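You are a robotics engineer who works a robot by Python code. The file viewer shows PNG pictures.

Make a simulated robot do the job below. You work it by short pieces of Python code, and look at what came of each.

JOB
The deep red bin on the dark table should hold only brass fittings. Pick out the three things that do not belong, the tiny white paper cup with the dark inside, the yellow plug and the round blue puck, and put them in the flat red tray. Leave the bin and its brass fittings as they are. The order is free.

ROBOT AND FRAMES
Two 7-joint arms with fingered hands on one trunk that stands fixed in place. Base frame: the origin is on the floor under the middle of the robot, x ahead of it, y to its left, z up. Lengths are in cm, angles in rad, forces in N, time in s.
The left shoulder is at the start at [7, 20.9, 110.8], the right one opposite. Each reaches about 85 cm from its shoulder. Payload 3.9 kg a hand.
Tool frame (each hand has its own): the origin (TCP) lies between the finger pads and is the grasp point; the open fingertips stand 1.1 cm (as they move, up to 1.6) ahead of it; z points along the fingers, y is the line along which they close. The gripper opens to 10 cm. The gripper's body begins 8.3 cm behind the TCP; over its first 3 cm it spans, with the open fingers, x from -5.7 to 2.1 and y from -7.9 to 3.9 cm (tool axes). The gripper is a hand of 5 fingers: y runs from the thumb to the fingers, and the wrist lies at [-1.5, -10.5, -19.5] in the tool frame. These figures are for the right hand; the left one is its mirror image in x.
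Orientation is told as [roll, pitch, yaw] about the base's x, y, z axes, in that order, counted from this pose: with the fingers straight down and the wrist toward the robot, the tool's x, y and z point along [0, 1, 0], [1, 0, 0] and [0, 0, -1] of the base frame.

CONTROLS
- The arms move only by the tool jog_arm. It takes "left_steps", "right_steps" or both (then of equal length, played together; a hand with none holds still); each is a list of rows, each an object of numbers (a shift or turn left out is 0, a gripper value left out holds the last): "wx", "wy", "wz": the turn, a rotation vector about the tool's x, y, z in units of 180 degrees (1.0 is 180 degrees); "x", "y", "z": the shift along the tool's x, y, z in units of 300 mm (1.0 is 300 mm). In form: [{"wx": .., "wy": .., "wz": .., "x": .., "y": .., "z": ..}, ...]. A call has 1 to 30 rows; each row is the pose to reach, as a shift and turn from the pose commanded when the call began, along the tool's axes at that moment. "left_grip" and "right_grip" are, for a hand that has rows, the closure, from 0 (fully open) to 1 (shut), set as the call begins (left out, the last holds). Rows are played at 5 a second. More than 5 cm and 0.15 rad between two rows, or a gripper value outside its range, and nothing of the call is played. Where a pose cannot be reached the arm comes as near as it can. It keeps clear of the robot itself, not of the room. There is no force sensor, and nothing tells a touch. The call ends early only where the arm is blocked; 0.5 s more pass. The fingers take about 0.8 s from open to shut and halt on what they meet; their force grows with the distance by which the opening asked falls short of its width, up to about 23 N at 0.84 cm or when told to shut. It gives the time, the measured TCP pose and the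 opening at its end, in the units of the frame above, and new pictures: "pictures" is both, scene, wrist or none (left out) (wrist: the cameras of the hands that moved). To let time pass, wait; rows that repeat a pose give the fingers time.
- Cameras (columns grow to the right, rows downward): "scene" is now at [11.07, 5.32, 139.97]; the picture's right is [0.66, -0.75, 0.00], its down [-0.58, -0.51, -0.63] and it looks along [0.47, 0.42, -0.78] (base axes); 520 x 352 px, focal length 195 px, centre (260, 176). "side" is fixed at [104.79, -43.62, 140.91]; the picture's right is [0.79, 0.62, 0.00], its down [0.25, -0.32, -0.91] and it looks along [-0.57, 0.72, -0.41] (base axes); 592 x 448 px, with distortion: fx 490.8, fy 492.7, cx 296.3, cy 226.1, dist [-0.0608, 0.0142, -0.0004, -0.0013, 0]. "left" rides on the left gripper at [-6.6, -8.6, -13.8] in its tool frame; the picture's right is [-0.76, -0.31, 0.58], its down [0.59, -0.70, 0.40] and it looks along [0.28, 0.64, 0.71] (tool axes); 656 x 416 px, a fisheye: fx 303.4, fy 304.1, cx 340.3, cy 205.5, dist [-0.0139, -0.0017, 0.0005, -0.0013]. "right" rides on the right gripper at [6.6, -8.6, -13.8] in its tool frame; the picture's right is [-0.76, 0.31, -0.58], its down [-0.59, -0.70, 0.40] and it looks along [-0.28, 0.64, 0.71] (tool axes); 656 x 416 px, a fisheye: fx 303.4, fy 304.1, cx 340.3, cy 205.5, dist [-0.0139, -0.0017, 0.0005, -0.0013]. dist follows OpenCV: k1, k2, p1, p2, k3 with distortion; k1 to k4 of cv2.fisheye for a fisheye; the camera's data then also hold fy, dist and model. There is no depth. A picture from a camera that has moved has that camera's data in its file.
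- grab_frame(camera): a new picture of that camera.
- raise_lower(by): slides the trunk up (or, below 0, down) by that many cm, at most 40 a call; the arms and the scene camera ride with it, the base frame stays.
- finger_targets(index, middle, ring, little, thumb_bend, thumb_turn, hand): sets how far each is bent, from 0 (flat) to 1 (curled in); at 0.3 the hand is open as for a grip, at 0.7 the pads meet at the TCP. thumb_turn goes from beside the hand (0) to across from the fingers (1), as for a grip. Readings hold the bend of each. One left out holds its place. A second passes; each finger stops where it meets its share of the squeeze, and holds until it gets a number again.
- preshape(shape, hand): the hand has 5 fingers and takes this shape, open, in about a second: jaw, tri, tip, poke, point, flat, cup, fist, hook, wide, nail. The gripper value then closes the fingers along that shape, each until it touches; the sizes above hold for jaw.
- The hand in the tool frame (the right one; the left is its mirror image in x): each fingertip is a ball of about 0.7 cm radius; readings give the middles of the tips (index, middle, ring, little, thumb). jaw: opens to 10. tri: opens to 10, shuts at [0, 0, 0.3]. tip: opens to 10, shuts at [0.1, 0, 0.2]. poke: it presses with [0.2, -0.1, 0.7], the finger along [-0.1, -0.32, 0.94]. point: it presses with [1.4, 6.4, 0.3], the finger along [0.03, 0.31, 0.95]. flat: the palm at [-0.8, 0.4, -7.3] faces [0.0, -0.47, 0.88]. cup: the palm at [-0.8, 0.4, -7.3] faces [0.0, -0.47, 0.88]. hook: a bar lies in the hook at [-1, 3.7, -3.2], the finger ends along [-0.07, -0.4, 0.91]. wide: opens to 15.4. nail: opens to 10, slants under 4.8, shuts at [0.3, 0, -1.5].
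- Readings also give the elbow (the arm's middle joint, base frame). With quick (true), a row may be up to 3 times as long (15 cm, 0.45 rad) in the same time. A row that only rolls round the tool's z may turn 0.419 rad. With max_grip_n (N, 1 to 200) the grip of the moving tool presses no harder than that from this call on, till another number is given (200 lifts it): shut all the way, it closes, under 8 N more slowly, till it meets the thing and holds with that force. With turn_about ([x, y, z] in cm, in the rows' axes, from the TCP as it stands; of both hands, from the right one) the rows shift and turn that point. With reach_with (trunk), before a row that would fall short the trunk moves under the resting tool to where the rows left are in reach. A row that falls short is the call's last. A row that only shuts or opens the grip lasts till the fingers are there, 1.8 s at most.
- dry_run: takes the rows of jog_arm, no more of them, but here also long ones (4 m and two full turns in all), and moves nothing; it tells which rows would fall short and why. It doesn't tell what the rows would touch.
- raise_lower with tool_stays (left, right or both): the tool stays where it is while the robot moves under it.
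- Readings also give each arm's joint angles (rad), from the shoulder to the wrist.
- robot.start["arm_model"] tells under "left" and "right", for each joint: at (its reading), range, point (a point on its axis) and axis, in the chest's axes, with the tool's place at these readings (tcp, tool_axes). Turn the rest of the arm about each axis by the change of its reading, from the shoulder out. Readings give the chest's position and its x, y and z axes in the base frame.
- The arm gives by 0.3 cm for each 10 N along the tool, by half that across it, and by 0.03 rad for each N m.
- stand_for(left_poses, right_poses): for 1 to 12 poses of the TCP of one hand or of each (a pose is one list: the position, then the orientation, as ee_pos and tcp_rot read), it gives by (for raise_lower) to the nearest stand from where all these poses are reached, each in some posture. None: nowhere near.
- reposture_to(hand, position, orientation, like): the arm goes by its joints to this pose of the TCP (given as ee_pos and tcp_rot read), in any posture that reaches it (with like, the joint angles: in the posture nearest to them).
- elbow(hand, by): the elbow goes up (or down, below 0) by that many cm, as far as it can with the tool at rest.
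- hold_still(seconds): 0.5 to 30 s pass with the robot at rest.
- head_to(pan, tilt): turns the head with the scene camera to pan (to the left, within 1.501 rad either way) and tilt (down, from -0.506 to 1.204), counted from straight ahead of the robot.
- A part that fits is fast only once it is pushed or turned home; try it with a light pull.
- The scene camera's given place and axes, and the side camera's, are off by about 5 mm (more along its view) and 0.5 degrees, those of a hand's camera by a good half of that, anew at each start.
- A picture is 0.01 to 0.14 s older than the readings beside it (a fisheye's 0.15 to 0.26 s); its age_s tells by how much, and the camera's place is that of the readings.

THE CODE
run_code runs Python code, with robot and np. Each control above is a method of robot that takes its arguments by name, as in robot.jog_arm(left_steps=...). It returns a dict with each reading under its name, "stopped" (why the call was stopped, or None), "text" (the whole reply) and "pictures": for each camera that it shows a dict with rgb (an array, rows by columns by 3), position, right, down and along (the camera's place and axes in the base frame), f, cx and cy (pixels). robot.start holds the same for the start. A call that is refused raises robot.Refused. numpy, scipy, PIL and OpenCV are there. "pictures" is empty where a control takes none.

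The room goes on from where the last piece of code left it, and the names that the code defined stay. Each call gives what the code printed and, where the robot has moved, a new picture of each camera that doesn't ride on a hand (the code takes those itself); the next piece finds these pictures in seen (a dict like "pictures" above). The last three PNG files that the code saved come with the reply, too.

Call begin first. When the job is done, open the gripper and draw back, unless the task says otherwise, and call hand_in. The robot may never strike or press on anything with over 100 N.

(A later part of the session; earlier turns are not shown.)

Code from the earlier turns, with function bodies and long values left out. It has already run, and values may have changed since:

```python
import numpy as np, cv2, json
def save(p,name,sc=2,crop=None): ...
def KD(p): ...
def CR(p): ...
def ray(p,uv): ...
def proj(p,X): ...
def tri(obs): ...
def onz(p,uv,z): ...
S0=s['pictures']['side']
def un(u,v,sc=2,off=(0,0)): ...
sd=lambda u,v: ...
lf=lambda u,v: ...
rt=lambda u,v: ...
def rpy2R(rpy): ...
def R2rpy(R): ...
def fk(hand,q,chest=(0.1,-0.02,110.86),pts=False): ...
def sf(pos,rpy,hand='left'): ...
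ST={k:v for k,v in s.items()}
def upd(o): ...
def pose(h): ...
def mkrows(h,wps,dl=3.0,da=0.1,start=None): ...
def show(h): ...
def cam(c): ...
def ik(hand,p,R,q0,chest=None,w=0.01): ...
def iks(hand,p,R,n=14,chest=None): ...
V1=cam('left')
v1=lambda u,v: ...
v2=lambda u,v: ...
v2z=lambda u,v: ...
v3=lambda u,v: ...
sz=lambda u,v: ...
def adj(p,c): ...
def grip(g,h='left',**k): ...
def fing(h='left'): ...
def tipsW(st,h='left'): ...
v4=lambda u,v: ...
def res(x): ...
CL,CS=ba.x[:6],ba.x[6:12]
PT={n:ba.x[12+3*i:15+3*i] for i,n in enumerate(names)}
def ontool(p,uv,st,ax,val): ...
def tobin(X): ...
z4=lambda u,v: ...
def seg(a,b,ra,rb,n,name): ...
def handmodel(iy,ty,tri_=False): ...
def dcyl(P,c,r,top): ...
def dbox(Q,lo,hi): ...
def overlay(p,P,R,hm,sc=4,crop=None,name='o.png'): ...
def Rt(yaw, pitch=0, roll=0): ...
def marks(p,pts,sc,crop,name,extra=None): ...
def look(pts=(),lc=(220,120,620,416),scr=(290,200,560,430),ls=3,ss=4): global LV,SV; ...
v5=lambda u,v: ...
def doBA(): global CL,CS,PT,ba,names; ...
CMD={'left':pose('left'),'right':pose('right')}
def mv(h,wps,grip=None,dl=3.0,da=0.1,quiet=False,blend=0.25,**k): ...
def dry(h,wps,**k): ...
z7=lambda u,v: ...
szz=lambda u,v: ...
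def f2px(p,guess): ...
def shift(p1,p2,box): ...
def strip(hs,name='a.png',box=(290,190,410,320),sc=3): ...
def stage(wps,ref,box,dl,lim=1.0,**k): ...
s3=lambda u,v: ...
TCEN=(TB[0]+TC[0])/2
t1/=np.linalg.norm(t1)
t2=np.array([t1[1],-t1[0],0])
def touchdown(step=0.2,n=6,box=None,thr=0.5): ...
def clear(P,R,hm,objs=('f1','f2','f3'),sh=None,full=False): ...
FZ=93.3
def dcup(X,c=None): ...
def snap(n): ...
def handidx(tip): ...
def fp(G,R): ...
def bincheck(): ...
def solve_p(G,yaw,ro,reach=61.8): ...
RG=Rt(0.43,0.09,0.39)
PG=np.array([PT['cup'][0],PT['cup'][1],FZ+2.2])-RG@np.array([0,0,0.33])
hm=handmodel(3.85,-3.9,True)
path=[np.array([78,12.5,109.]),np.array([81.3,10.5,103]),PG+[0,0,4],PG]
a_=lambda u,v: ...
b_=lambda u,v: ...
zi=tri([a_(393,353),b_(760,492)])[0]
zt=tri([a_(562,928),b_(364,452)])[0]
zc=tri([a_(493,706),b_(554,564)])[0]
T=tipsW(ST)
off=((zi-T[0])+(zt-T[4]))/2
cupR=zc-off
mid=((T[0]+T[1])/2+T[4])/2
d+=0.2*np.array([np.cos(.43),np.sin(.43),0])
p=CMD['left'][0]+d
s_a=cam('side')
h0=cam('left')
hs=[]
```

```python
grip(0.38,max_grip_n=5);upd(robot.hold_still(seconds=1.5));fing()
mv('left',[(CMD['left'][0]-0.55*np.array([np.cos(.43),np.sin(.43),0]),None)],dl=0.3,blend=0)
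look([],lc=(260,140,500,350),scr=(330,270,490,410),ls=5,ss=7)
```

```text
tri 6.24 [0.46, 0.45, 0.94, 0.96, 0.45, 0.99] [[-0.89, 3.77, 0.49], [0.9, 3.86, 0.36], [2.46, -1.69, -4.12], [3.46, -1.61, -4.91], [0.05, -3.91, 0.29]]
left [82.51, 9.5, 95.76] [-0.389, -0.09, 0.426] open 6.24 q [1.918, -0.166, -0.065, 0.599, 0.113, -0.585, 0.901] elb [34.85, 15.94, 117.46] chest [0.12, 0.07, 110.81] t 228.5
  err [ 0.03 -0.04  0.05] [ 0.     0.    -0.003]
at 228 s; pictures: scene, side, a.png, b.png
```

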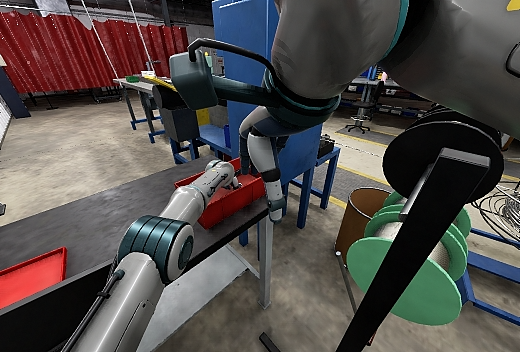

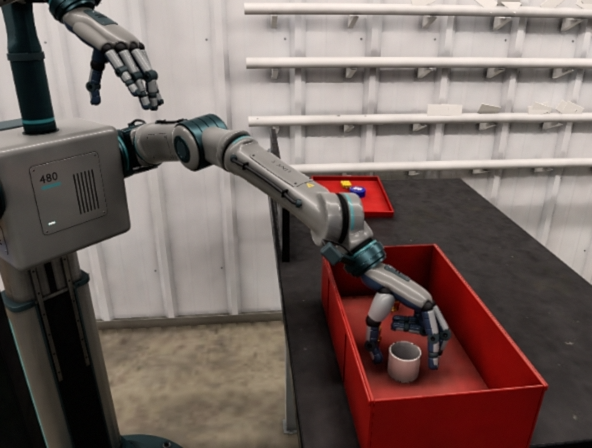

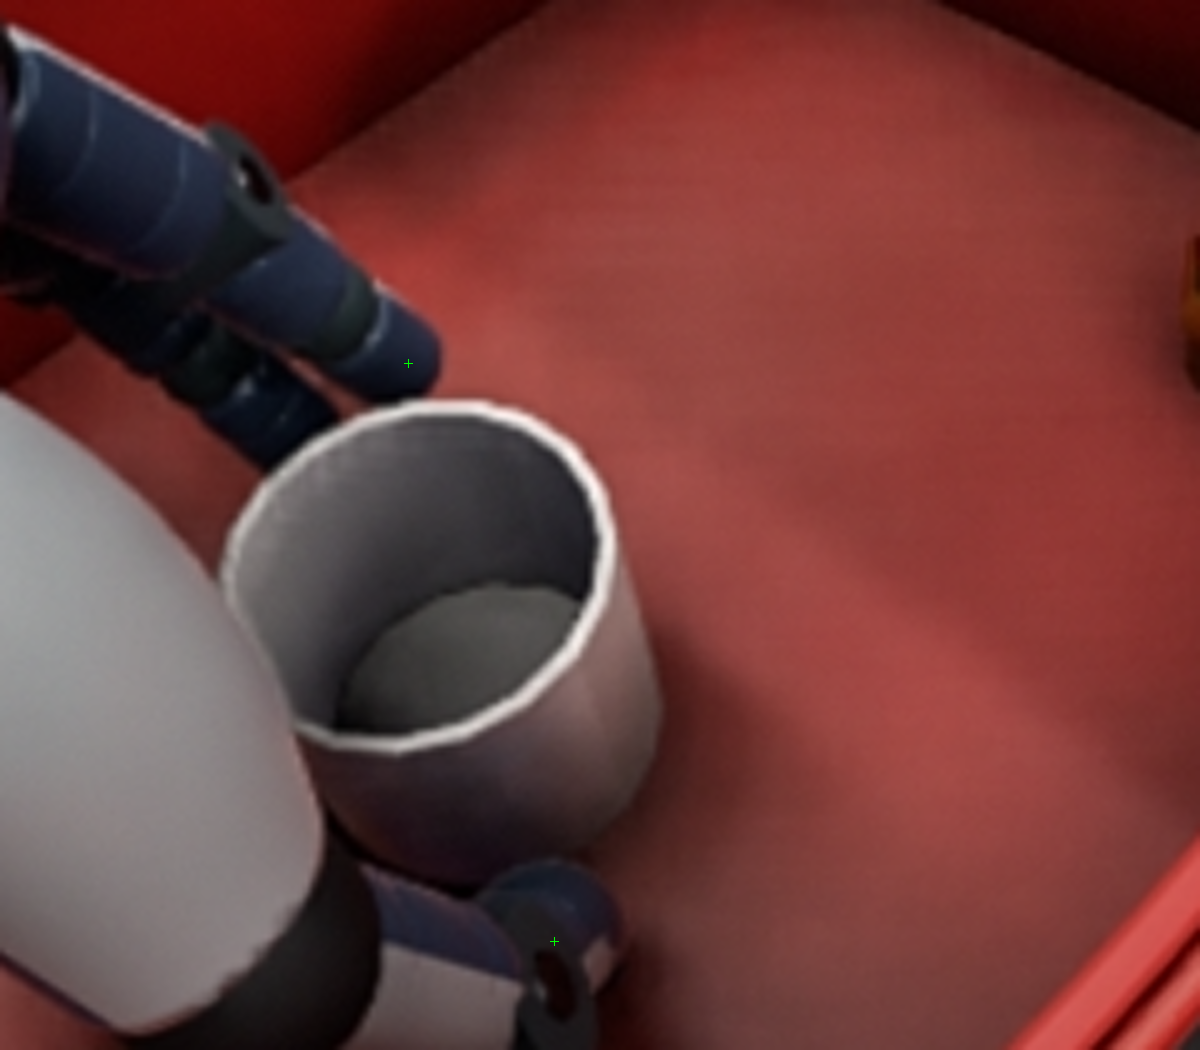

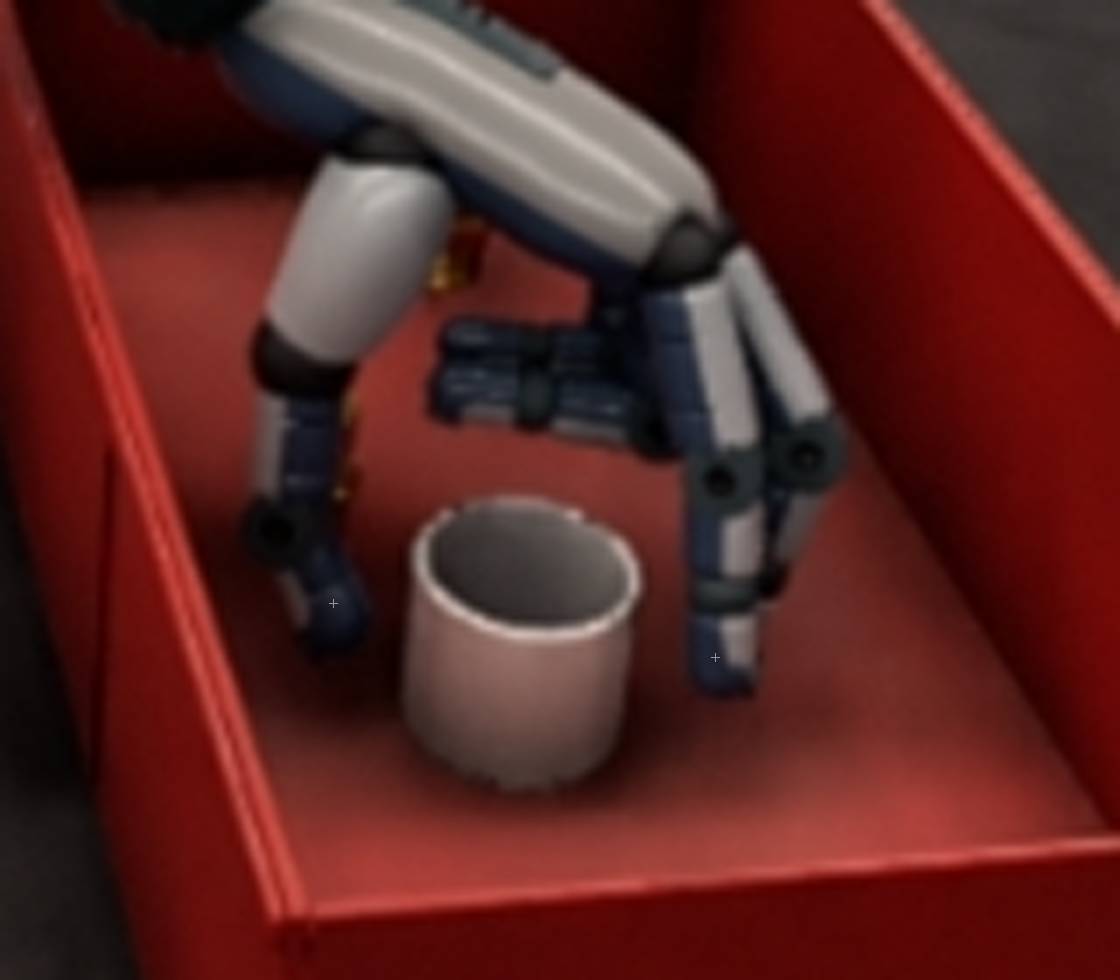

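```python
a_=lambda u,v:(LV,un(u,v,5,(260,140)));b_=lambda u,v:(SV,un(u,v,7,(330,270)))
zi=tri([a_(390,353),b_(722,665)])[0];zt=tri([a_(556,925),b_(335,620)])[0];zc=tri([a_(418,574),b_(526,569)])[0];T=tipsW(ST)
off=((zi-T[0])+(zt-T[4]))/2;cupR=zc-off;mid=((T[0]+T[1])/2+T[4])/2;d=cupR-mid
ey=np.array([np.cos(.43),np.sin(.43),0]);ex=np.array([-ey[1],ey[0],0]);print(off.round(2),cupR.round(2),'x',(d@ex).round(2),'y',(d@ey).round(2))
mvv=ex*(d@ex)+ey*(d@ey+0.15);assert np.linalg.norm(mvv)<0.7
mv('left',[(CMD['left'][0]+mvv,None)],dl=0.3,blend=0,quiet=True)
grip(0.5);upd(robot.hold_still(seconds=0.8));fing()
grip(1.0,max_grip_n=5);upd(robot.hold_still(seconds=1.5));fing()
h0=cam('left')
strip([h0],'a.png',(270,170,420,350),5);strip([cam('side')],'b.png',(345,290,465,400),7)
```

```text
[ 0.19  0.09 -0.21] [82.37  9.18 97.07] x -0.13 y -0.24
tri 4.93 [0.5, 0.5, 0.94, 0.96, 0.51, 1.0] [[-0.89, 3.12, 0.43], [0.87, 3.18, 0.37], [2.46, -1.69, -4.12], [3.29, -1.59, -4.89], [-0.04, -3.28, 0.3]]
tri 3.64 [0.57, 0.57, 1.0, 1.0, 0.55, 1.0] [[-0.9, 2.34, 0.38], [0.93, 2.3, 0.41], [2.29, -1.88, -5.05], [3.22, -1.66, -5.87], [0.02, -2.8, 0.32]]
at 234 s; pictures: scene, side, a.png, b.png
```

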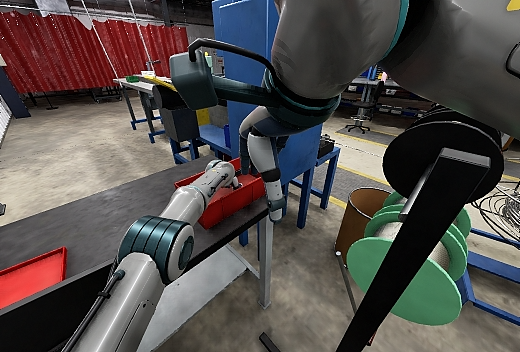

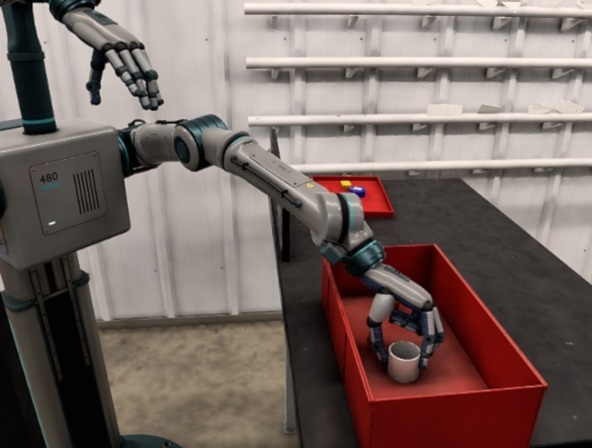

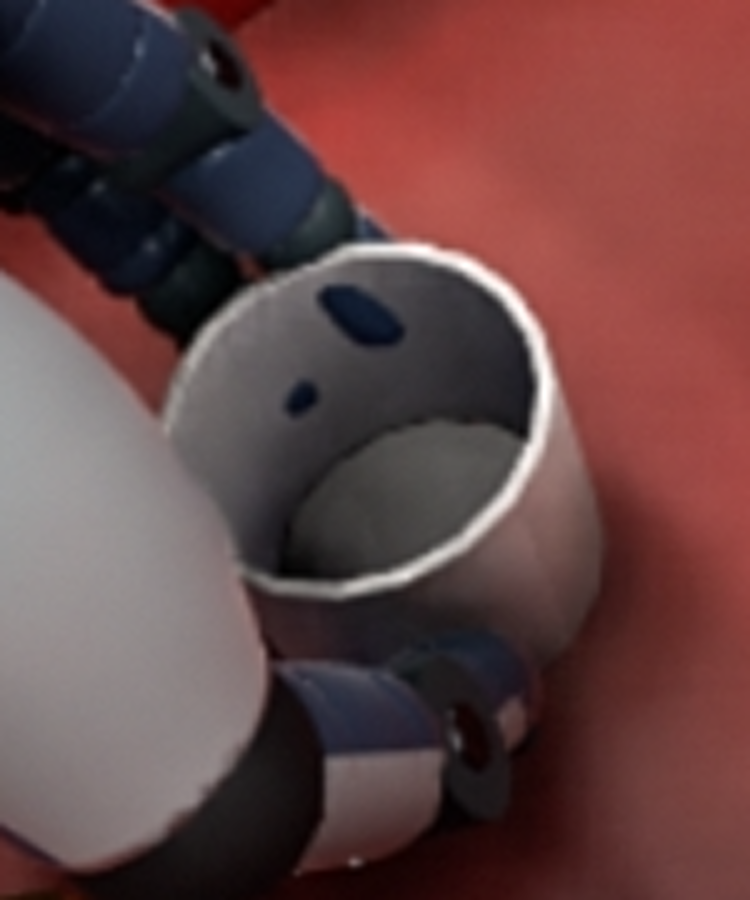

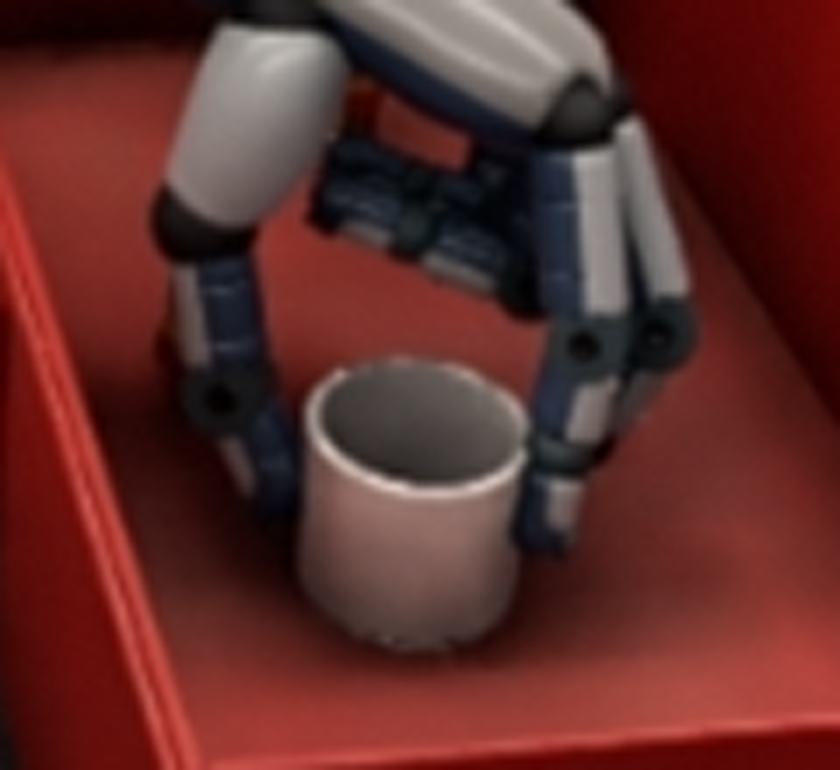

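```python
BOX=(325,225,375,290)
mv('left',[(CMD['left'][0]+[0,0,0.8],None)],dl=0.3,blend=0,quiet=True)
h1=cam('left');upd(robot.hold_still(seconds=3));h3=cam('left');fing();print(shift(h0,h1,BOX),shift(h1,h3,BOX))
assert np.linalg.norm(shift(h1,h3,BOX))<1.5
hm=handmodel(2.3,-2.8,True);p0=CMD['left'][0].copy()
path=[p0,np.array([82.3,9.7,100.5]),np.array([81.5,13,103.5]),np.array([80,18,107.5]),np.array([75,32,107.5]),np.array([64,43,107.5])]
for a,b in zip(path[:-1],path[1:]):
    print(min((min((v[0],k,v[1]) for k,v in clear(a+(b-a)*t,RG,hm,('f1','f2','f3'))[0].items() if k!='floor')) for t in np.linspace(0,1,8)),clear(b,RG,hm)[1])
print(dry('left',[(p,None) for p in path[1:]]))
hs=[h3]
stage([(path[1],None)],h3,BOX,0.6,3)
stage([(path[2],None),(path[3],None)],h3,BOX,0.8,3)
strip(hs,box=(270,170,420,350),sc=3.2);strip([cam('side')],'b.png',(320,200,480,380),5)
```

```text
tri 3.58 [0.57, 0.57, 1.0, 1.0, 0.54, 1.0] [[-0.84, 2.29, 0.36], [0.93, 2.3, 0.41], [2.33, -1.95, -5.17], [3.3, -1.65, -6.01], [0.03, -2.88, 0.32]]
[0.29 0.76] [0.04 0.01]
(2.3, 'f2', 'ring') 61.5
(3.48, 'near', 'thumb') 60.7
(4.93, 'far', 'midtip') 59.8
(3.18, 'left', 'thumbtip') 56.7
(3.31, 'left', 'thumbtip') 50.9
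every row is in reach
[82.23, 9.65, 100.54] 3.43 [ 0.21 -0.14] [1.99, -0.154, -0.042, 0.59, 0.138, -0.679, 0.908]
[80.02, 17.99, 107.43] 3.5 [-0.27  0.2 ] [2.225, 0.012, 0.019, 0.806, 0.152, -0.696, 0.731]
at 243 s; pictures: scene, side, a.png, b.png
```

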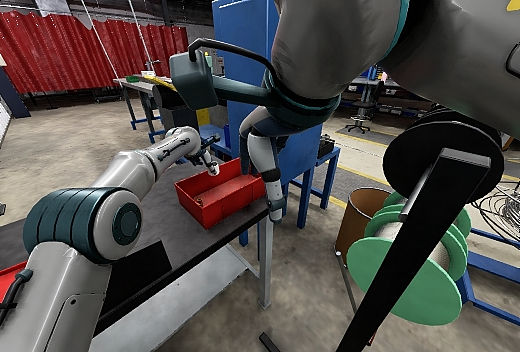

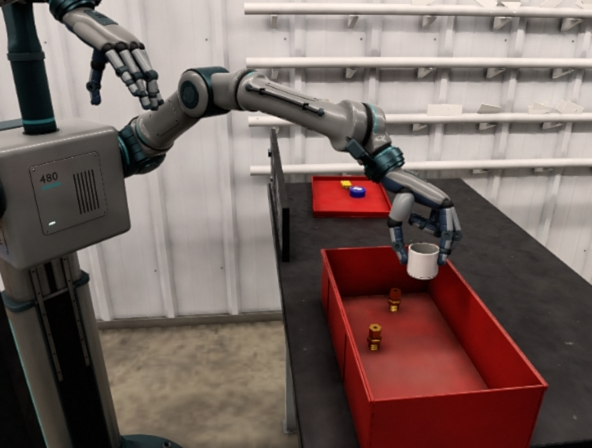

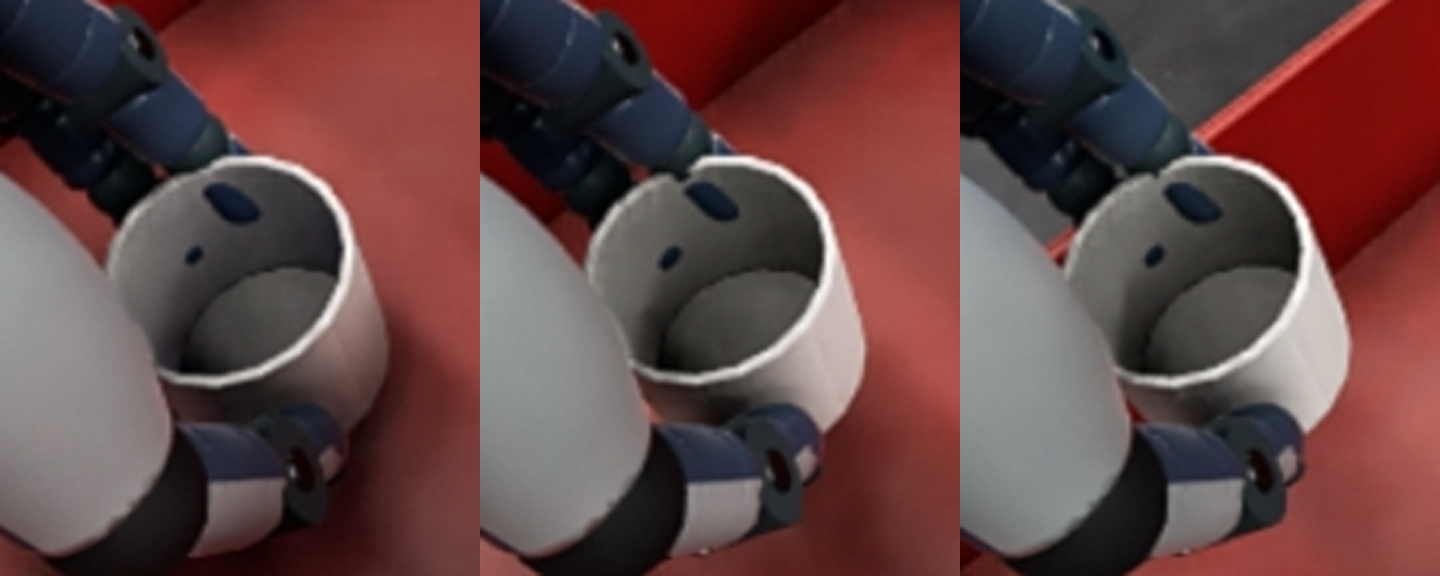

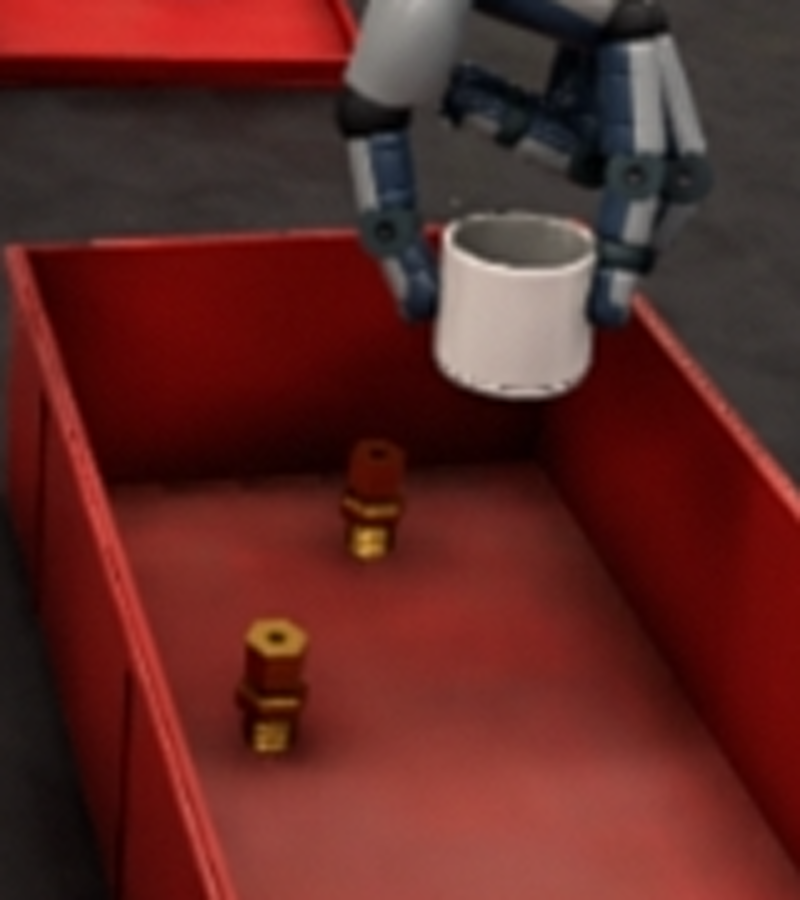

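```python
RG2=Rt(1.0,0.09,0.39);P=TCEN-6.5*t1+1.8*t2;P[2]=101
w=[([56,50,103],Rt(0.7,0.09,0.39)),(P,RG2)]
print(P,dry('left',[(path[4],None),(path[5],None)]+w+[([P[0],P[1],95.9],None)]))
hs=[]
stage([(path[4],None),(path[5],None)],h3,BOX,1.3,3)
stage(w,h3,BOX,1.2,3)
stage([([P[0],P[1],96.6],None)],h3,BOX,0.7,3);show('left')
save(cam('left'),'a.png',2);save(cam('side'),'b.png',8,(270,110,420,230))
```

```text
[ 42.64034393  60.39628954 101.        ] every row is in reach
[63.9, 43.12, 107.44] 3.51 [-0.01 -0.52] [2.805, 0.599, -0.171, 1.45, -0.012, -0.536, 0.197]
[42.45, 60.12, 101.06] 3.64 [-0.77 -0.41] [2.962, 0.298, -0.972, 1.925, 1.346, -0.367, -0.911]
[42.69, 60.37, 96.44] 3.64 [-0.55 -0.49] [2.845, 0.349, -0.969, 1.936, 1.742, -0.412, -1.26]
left [42.69, 60.37, 96.44] [-0.392, -0.082, 1.001] open 3.64 q [2.845, 0.349, -0.969, 1.936, 1.742, -0.412, -1.26] elb [16.21, 33.13, 135.41] chest [0.02, 0.04, 110.84] t 254.9
at 255 s; pictures: scene, side, a.png, b.png
```

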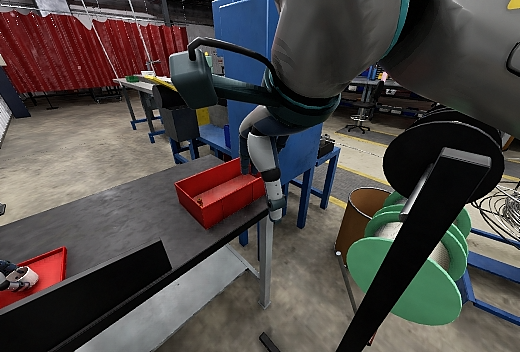

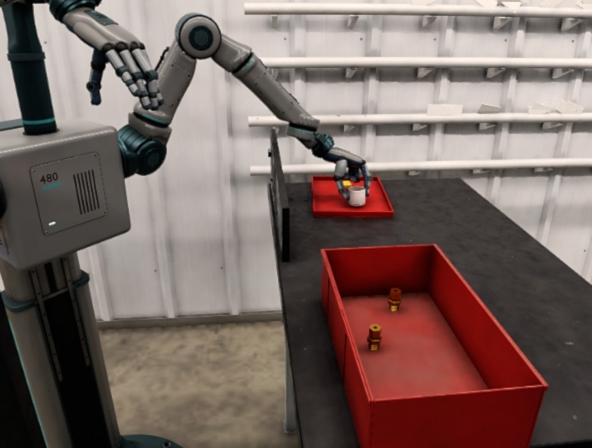

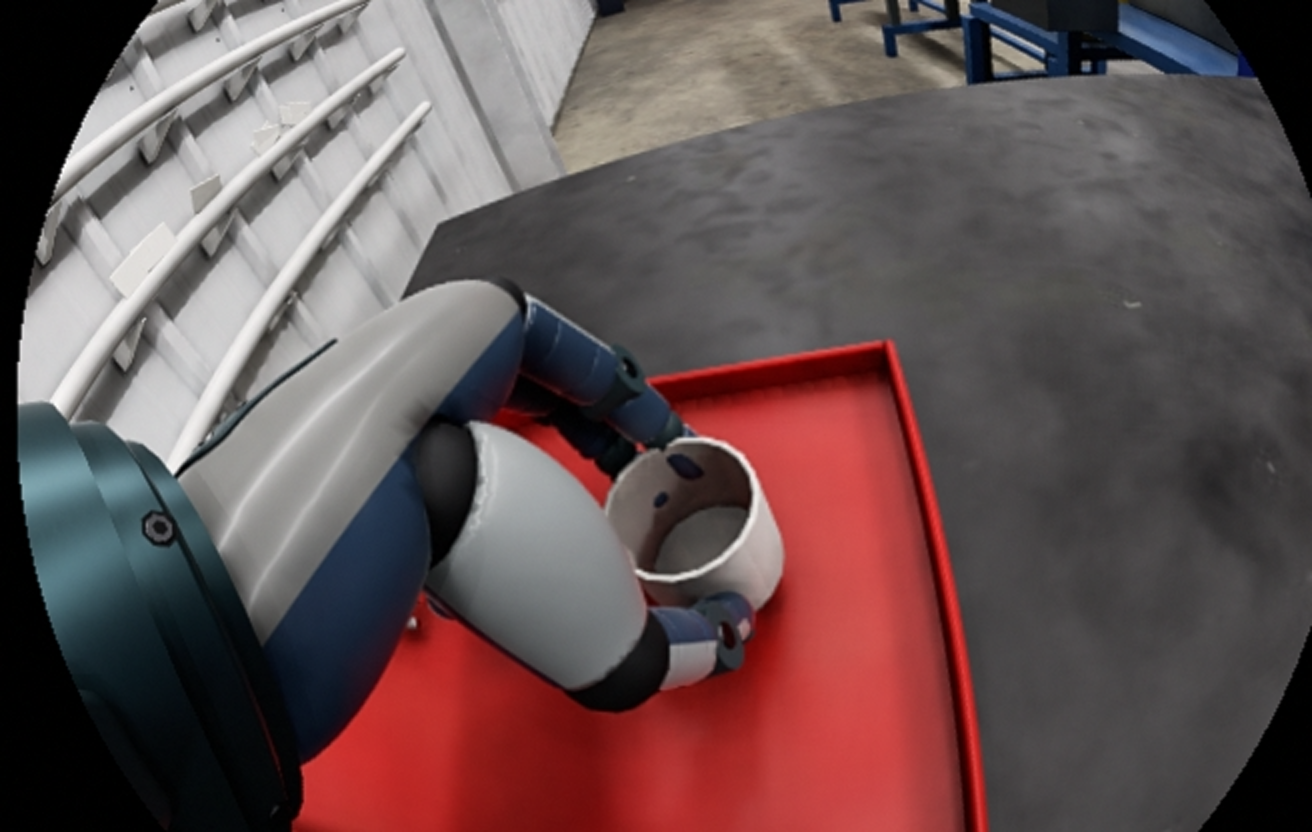

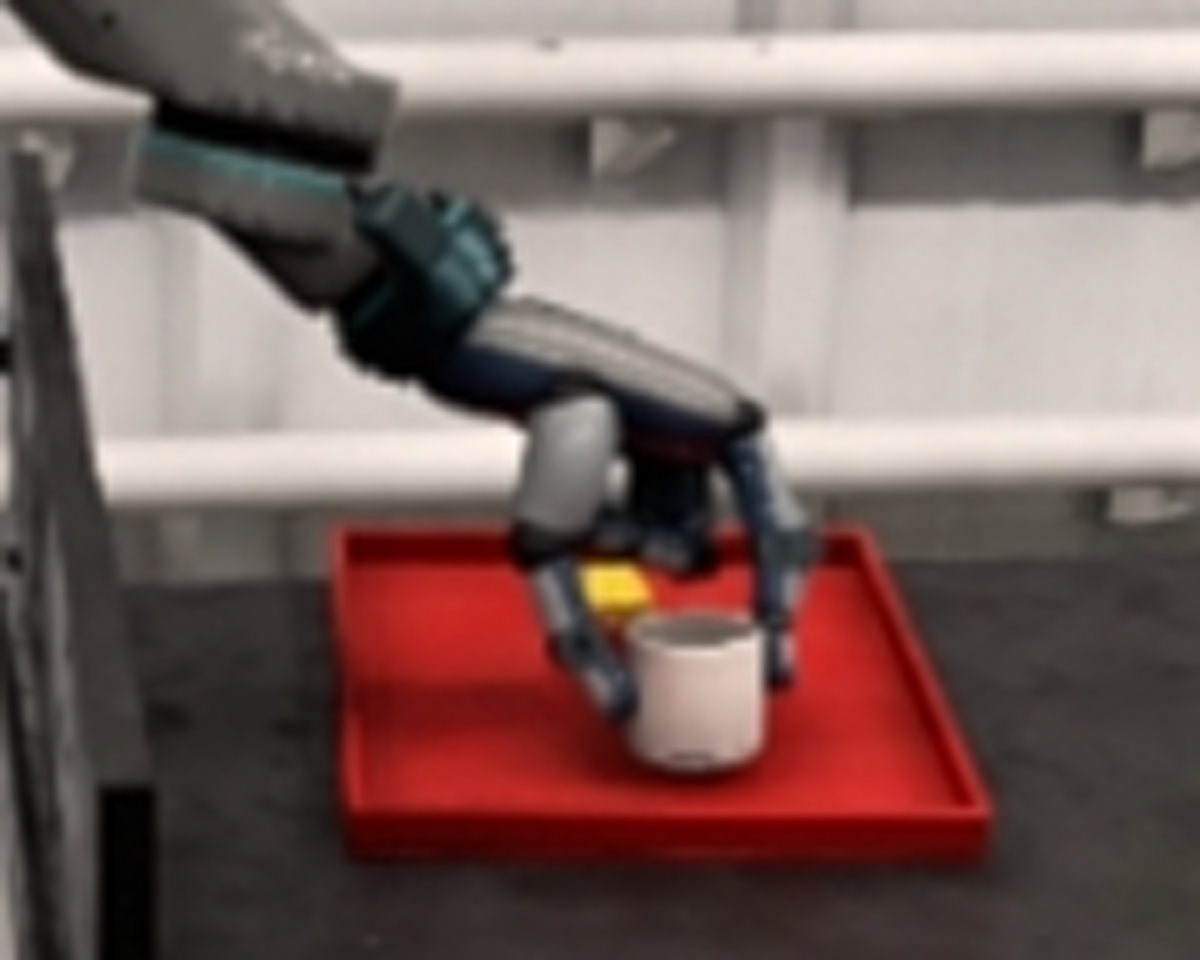

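```python
for i in range(7):
    a=cam('side');h_a=cam('left')
    mv('left',[(CMD['left'][0]+[0,0,-0.15],None)],blend=0,quiet=True)
    b=cam('side');h_b=cam('left');sc_=shift(a,b,(348,192,367,210));sh_=shift(h_a,h_b,BOX)
    print(round(CMD['left'][0][2],2),ST['left_ee_pos'],'cup side',sc_,'cup in hand',sh_)
    if CMD['left'][0][2]<96.15 and sc_[1]<0.25: break
```

```text
96.41 [42.59, 60.34, 96.42] cup side [-0.28  0.49] cup in hand [-0.01 -0.04]
96.26 [42.48, 60.28, 96.03] cup side [-0.01  0.79] cup in hand [-0.07 -0.02]
96.11 [42.56, 60.35, 96.09] cup side [-0.27  0.15] cup in hand [0.08 0.07]
at 257 s; pictures: scene, side
```

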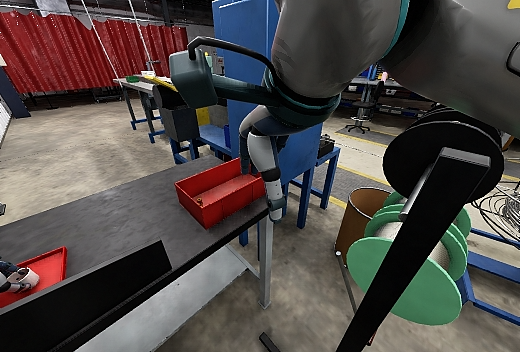

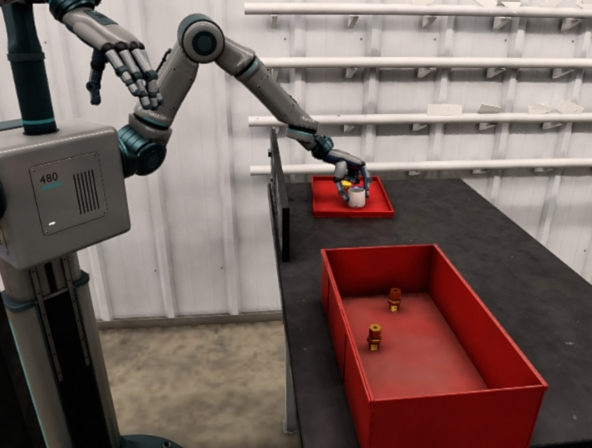

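```python
a=cam('side');h_a=cam('left')
mv('left',[(CMD['left'][0]+[0,0,-0.13],None)],blend=0,quiet=True)
print(ST['left_ee_pos'],shift(a,cam('side'),(348,192,367,210)),shift(h_a,cam('left'),BOX))
grip(0.5);upd(robot.hold_still(seconds=0.6));grip(0.35);upd(robot.hold_still(seconds=1.0));fing()
h_r=cam('left')
assert ST['left_opening']>5.5
mv('left',[(CMD['left'][0]+[0,0,5],None)],dl=0.7,quiet=True)
mv('left',[([38,64,113],Rt(0.9,0,0))],dl=2)
save(h_r,'c.png',3,(250,150,450,380));save(cam('left'),'a.png',2);save(cam('side'),'b.png',8,(290,150,420,230))
```

```text
[42.6, 60.25, 95.79] [0.43 1.02] [-0.15 -0.13]
tri 6.5 [0.44, 0.44, 0.94, 0.96, 0.44, 0.99] [[-0.86, 3.94, 0.42], [0.9, 4.08, 0.41], [2.39, -1.71, -4.09], [3.28, -1.65, -4.87], [0.03, -3.98, 0.3]]
left [37.97, 64.05, 112.88] [0.002, -0.001, 0.899] open 6.5 q [2.58, -0.002, -1.344, 1.609, 1.208, -1.018, -0.391] elb [22.78, 23.67, 134.51] chest [-0.0, 0.03, 110.85] t 264.7
  err [-0.03  0.05 -0.12] [ 0.002  0.001 -0.001]
at 265 s; pictures: scene, side, c.png, a.png, b.png
```

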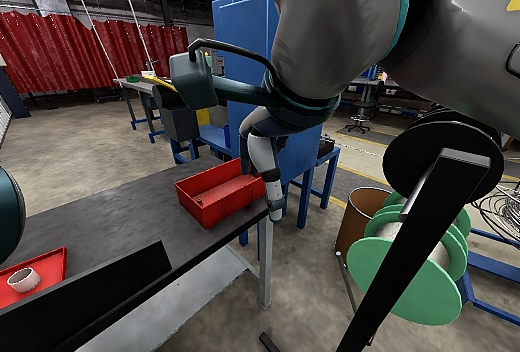

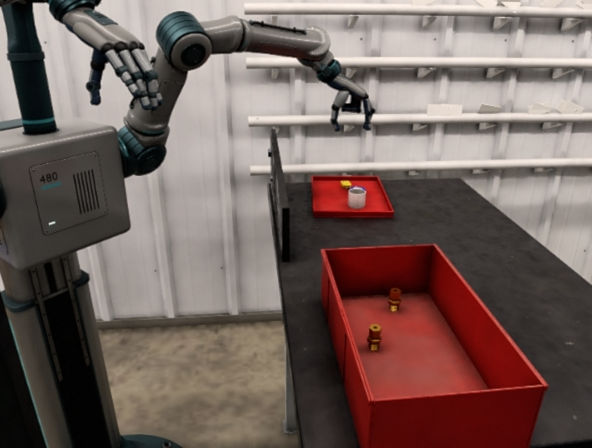

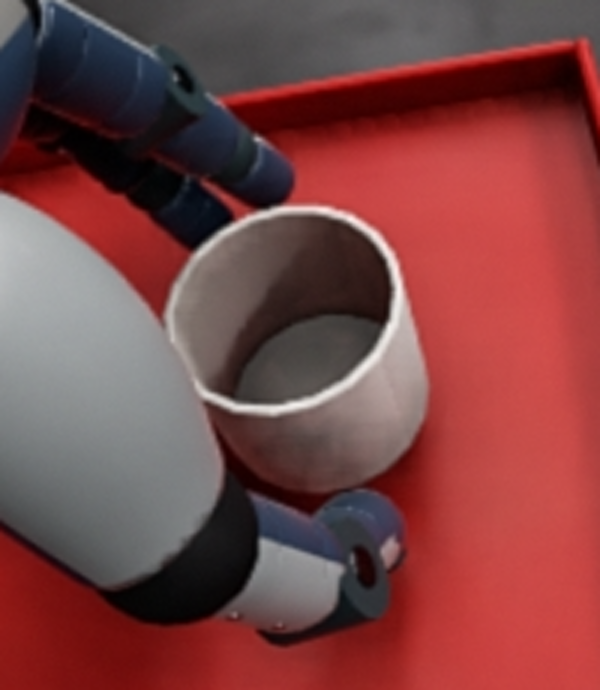

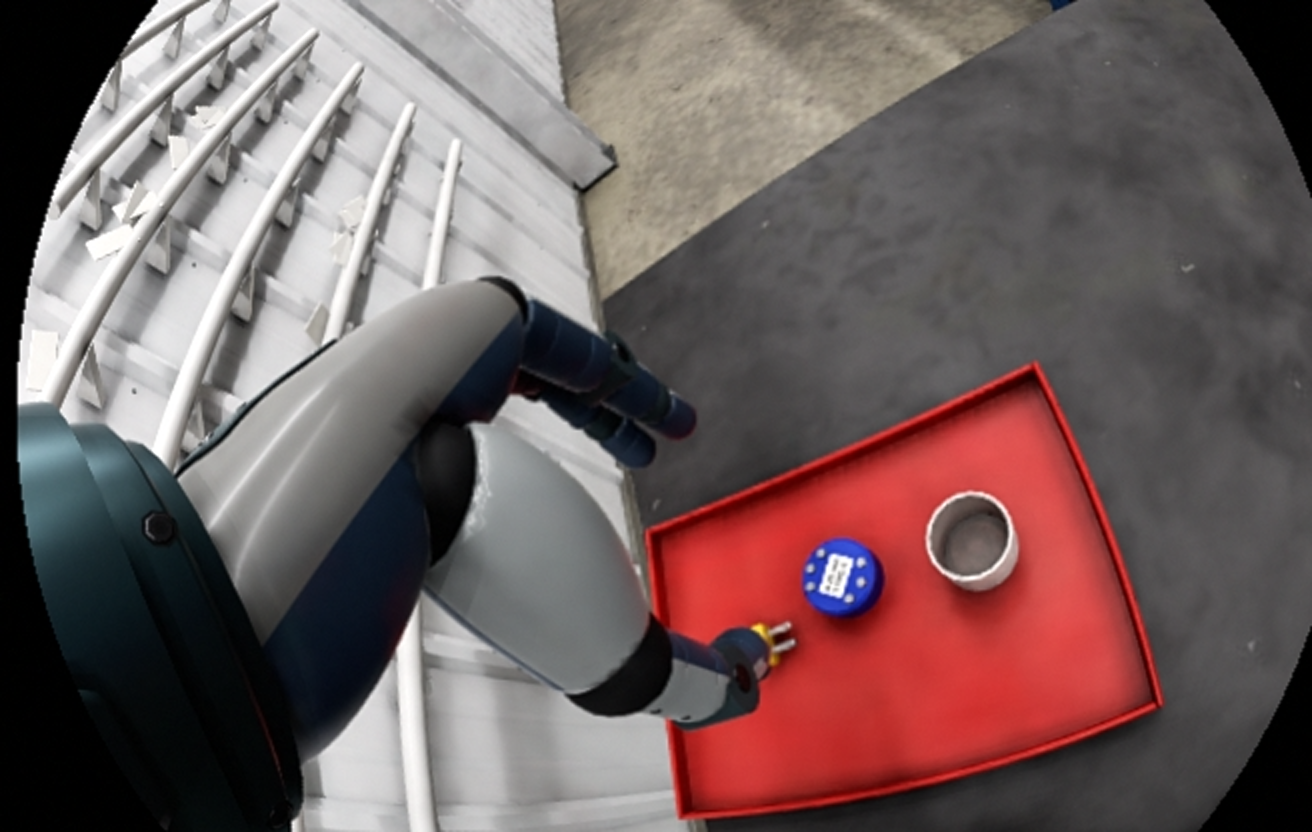

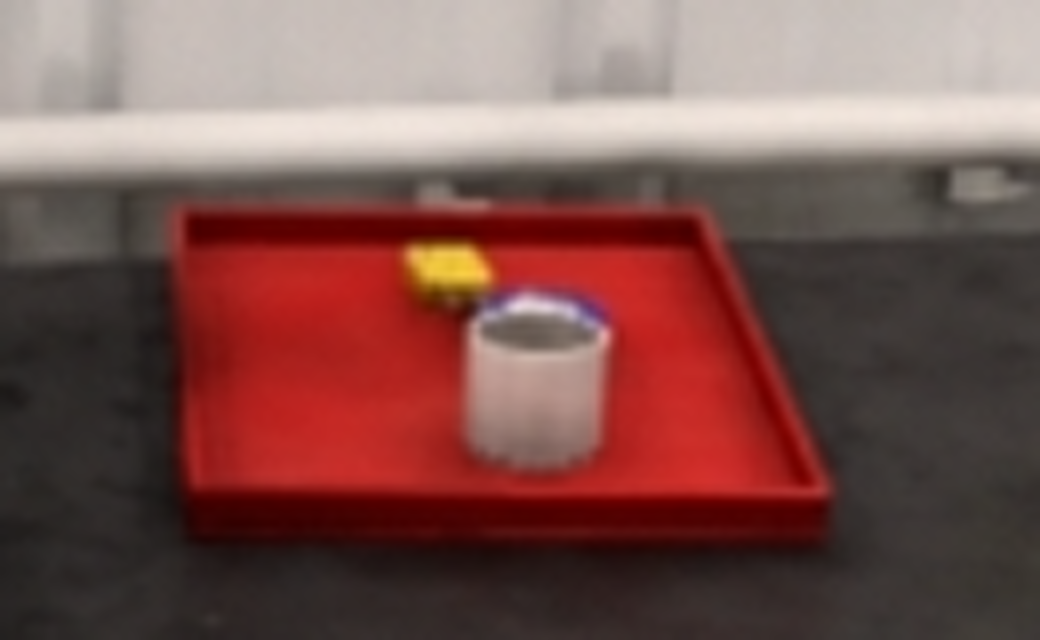

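```python
mv('left',[([45,50,122],Rt(0.5,0,0))],dl=3,quiet=True)
upd(robot.preshape(shape='jaw',hand='left'));grip(0.0)
mv('left',[([62,28,124],Rt(0,0,0))],dl=3)
VF=cam('left');strip([V1,VF],'a.png',(360,30,560,290),3.5)
for n,uv in dict(f1=(896,450),f2=(995,335),f3=(1021,168)).items():
    X=onz(adj(V1,CL),un(*uv),96.8);u,v=un(*uv).astype(int);u2,v2=proj(adj(VF,CL),X)[0];print(n,'expected px',round(u2,1),round(v2,1),'shift',shift(V1,VF,(u-10,v-9,u+12,v+14)),'cam move',(np.array([u2,v2])-un(*uv)).round(1))
mv('left',[([44,42.7,128],Rt(0.326,0,0))],dl=3);upd(robot.hold_still(seconds=2));fing()
SF=cam('side');print('bin',bincheck(),'tray',shift(S0,SF,(375,203,402,224)),'board',shift(S0,SF,(272,200,300,268)))
strip([S0,SF],'b.png',(260,150,570,448),2.4);save(cam('left'),'c.png',2)
```

```text
left [61.99, 28.11, 124.0] [0.003, -0.001, -0.001] open 10.0 q [2.635, -0.297, -0.782, 1.147, 1.3, -1.428, -0.152] elb [22.39, 14.36, 134.57] chest [-0.17, 0.02, 110.93] t 270.7
  err [-0.01  0.11  0.  ] [ 0.003 -0.001 -0.001]
f1 expected px 448.8 226.7 shift [0.76 1.42] cam move [1. 2.]
f2 expected px 498.1 168.8 shift [ 1.6  -0.05] cam move [0.9 1.6]
f3 expected px 510.8 84.8 shift [0.94 0.89] cam move [0.5 1.1]
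left [43.99, 42.78, 128.11] [-0.004, 0.0, 0.326] open 10.0 q [2.939, -0.3, -1.035, 1.515, 1.15, -1.485, -0.229] elb [14.24, 14.69, 137.97] chest [-0.17, 0.02, 110.9] t 272.7
  err [-0.01  0.08  0.11] [-0.004 -0.001  0.   ]
jaw 10.0 [0.3, 0.3, 0.3, 0.3, 0.28, 0.98] [[-0.55, 5.62, -0.01], [1.07, 5.69, 0.42], [2.8, 5.8, -0.01], [4.26, 5.41, -2.05], [-0.04, -5.74, 0.37]]
bin (array([ 0.03, -0.01], dtype=float32), array([ 0.05, -0.12], dtype=float32), array([0.28, 0.27], dtype=float32)) tray [0.1  0.07] board [-0.02 -0.13]
at 275 s; pictures: scene, side, a.png, b.png, c.png
```

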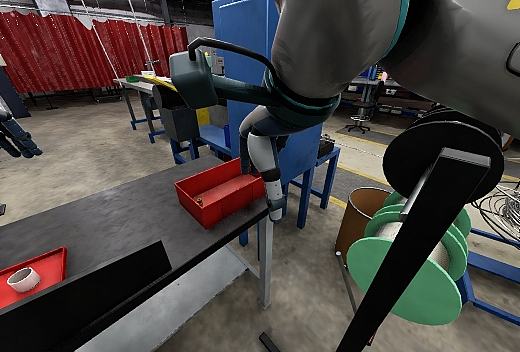

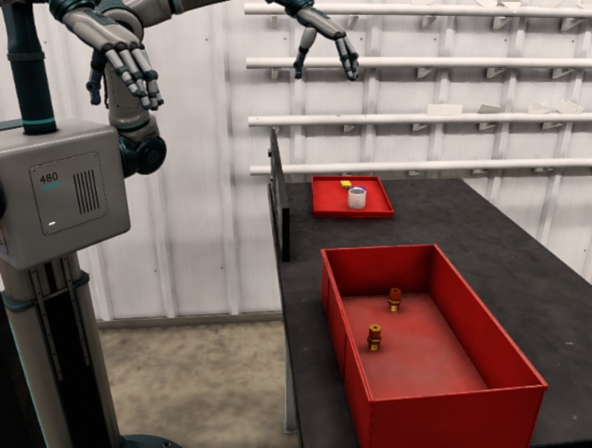

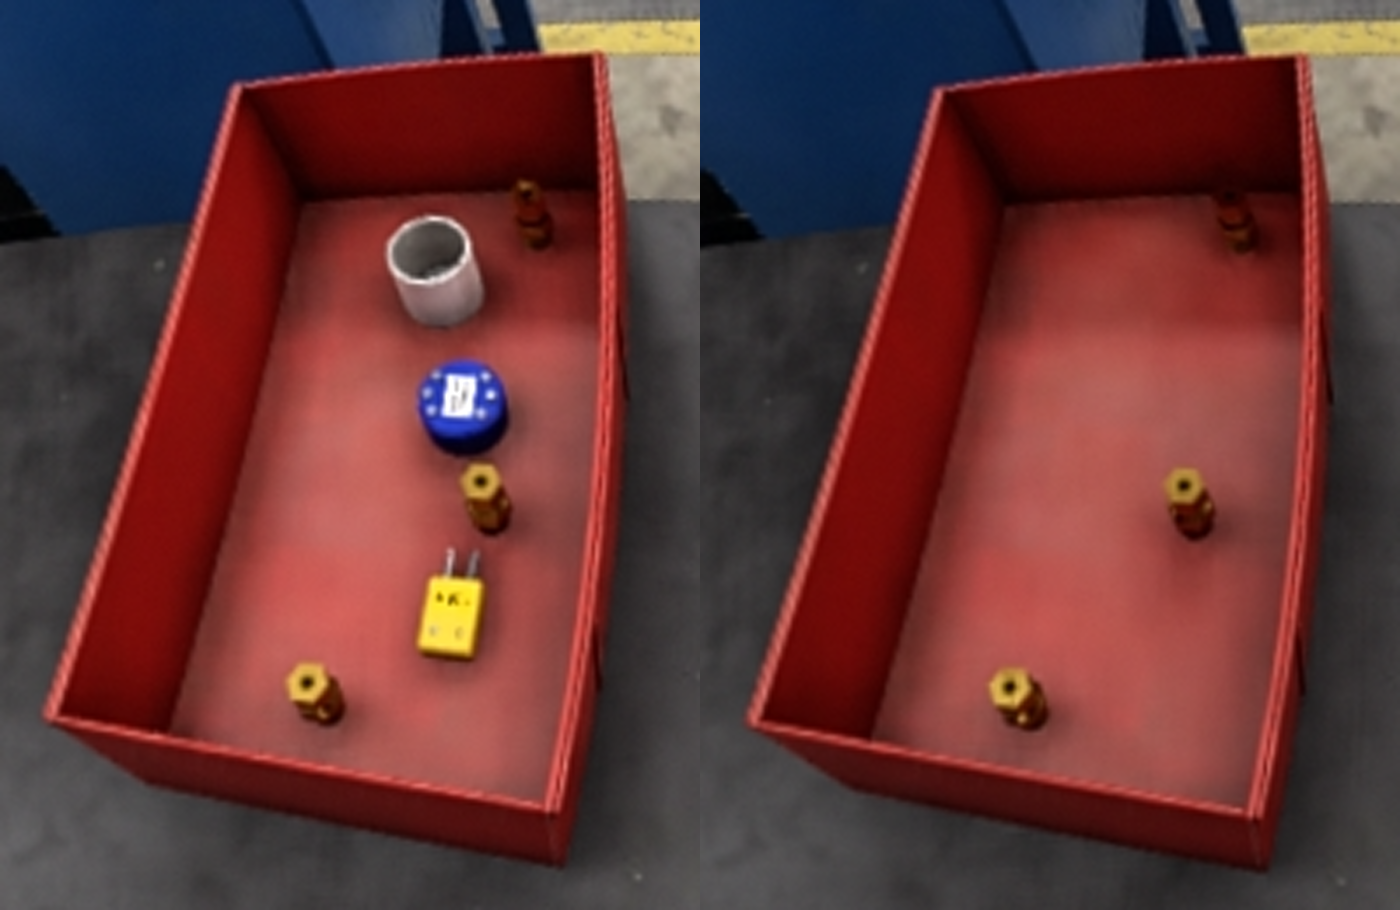

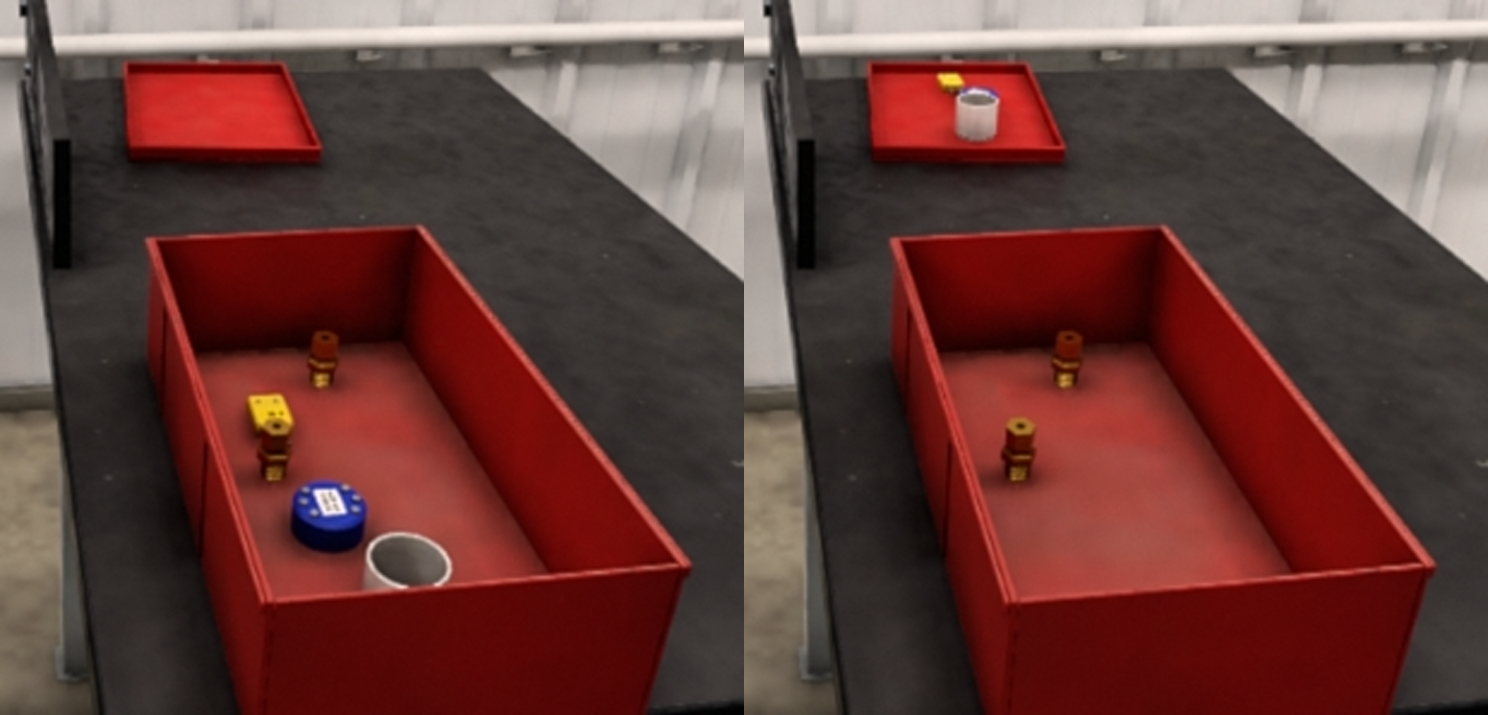

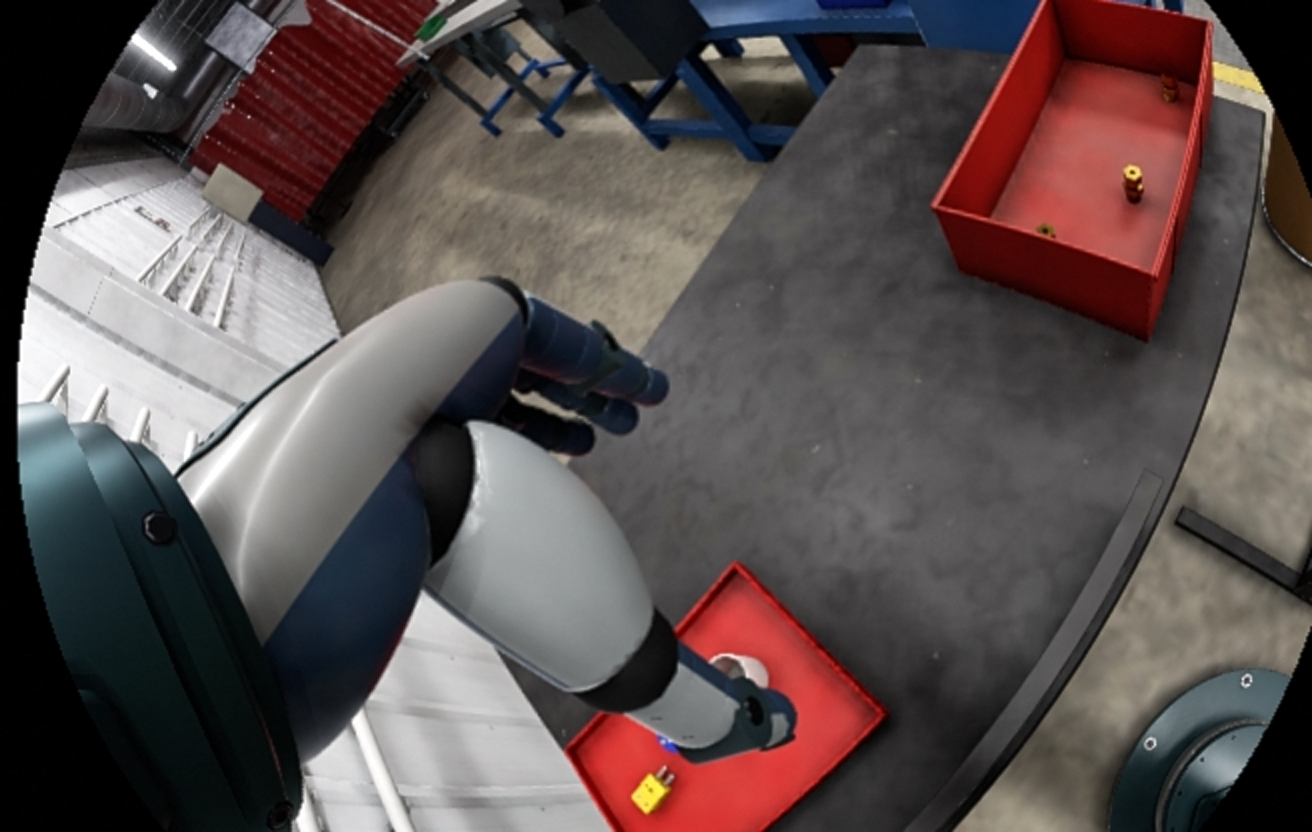

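Request:
hand_in()

```text
Handed in.
```

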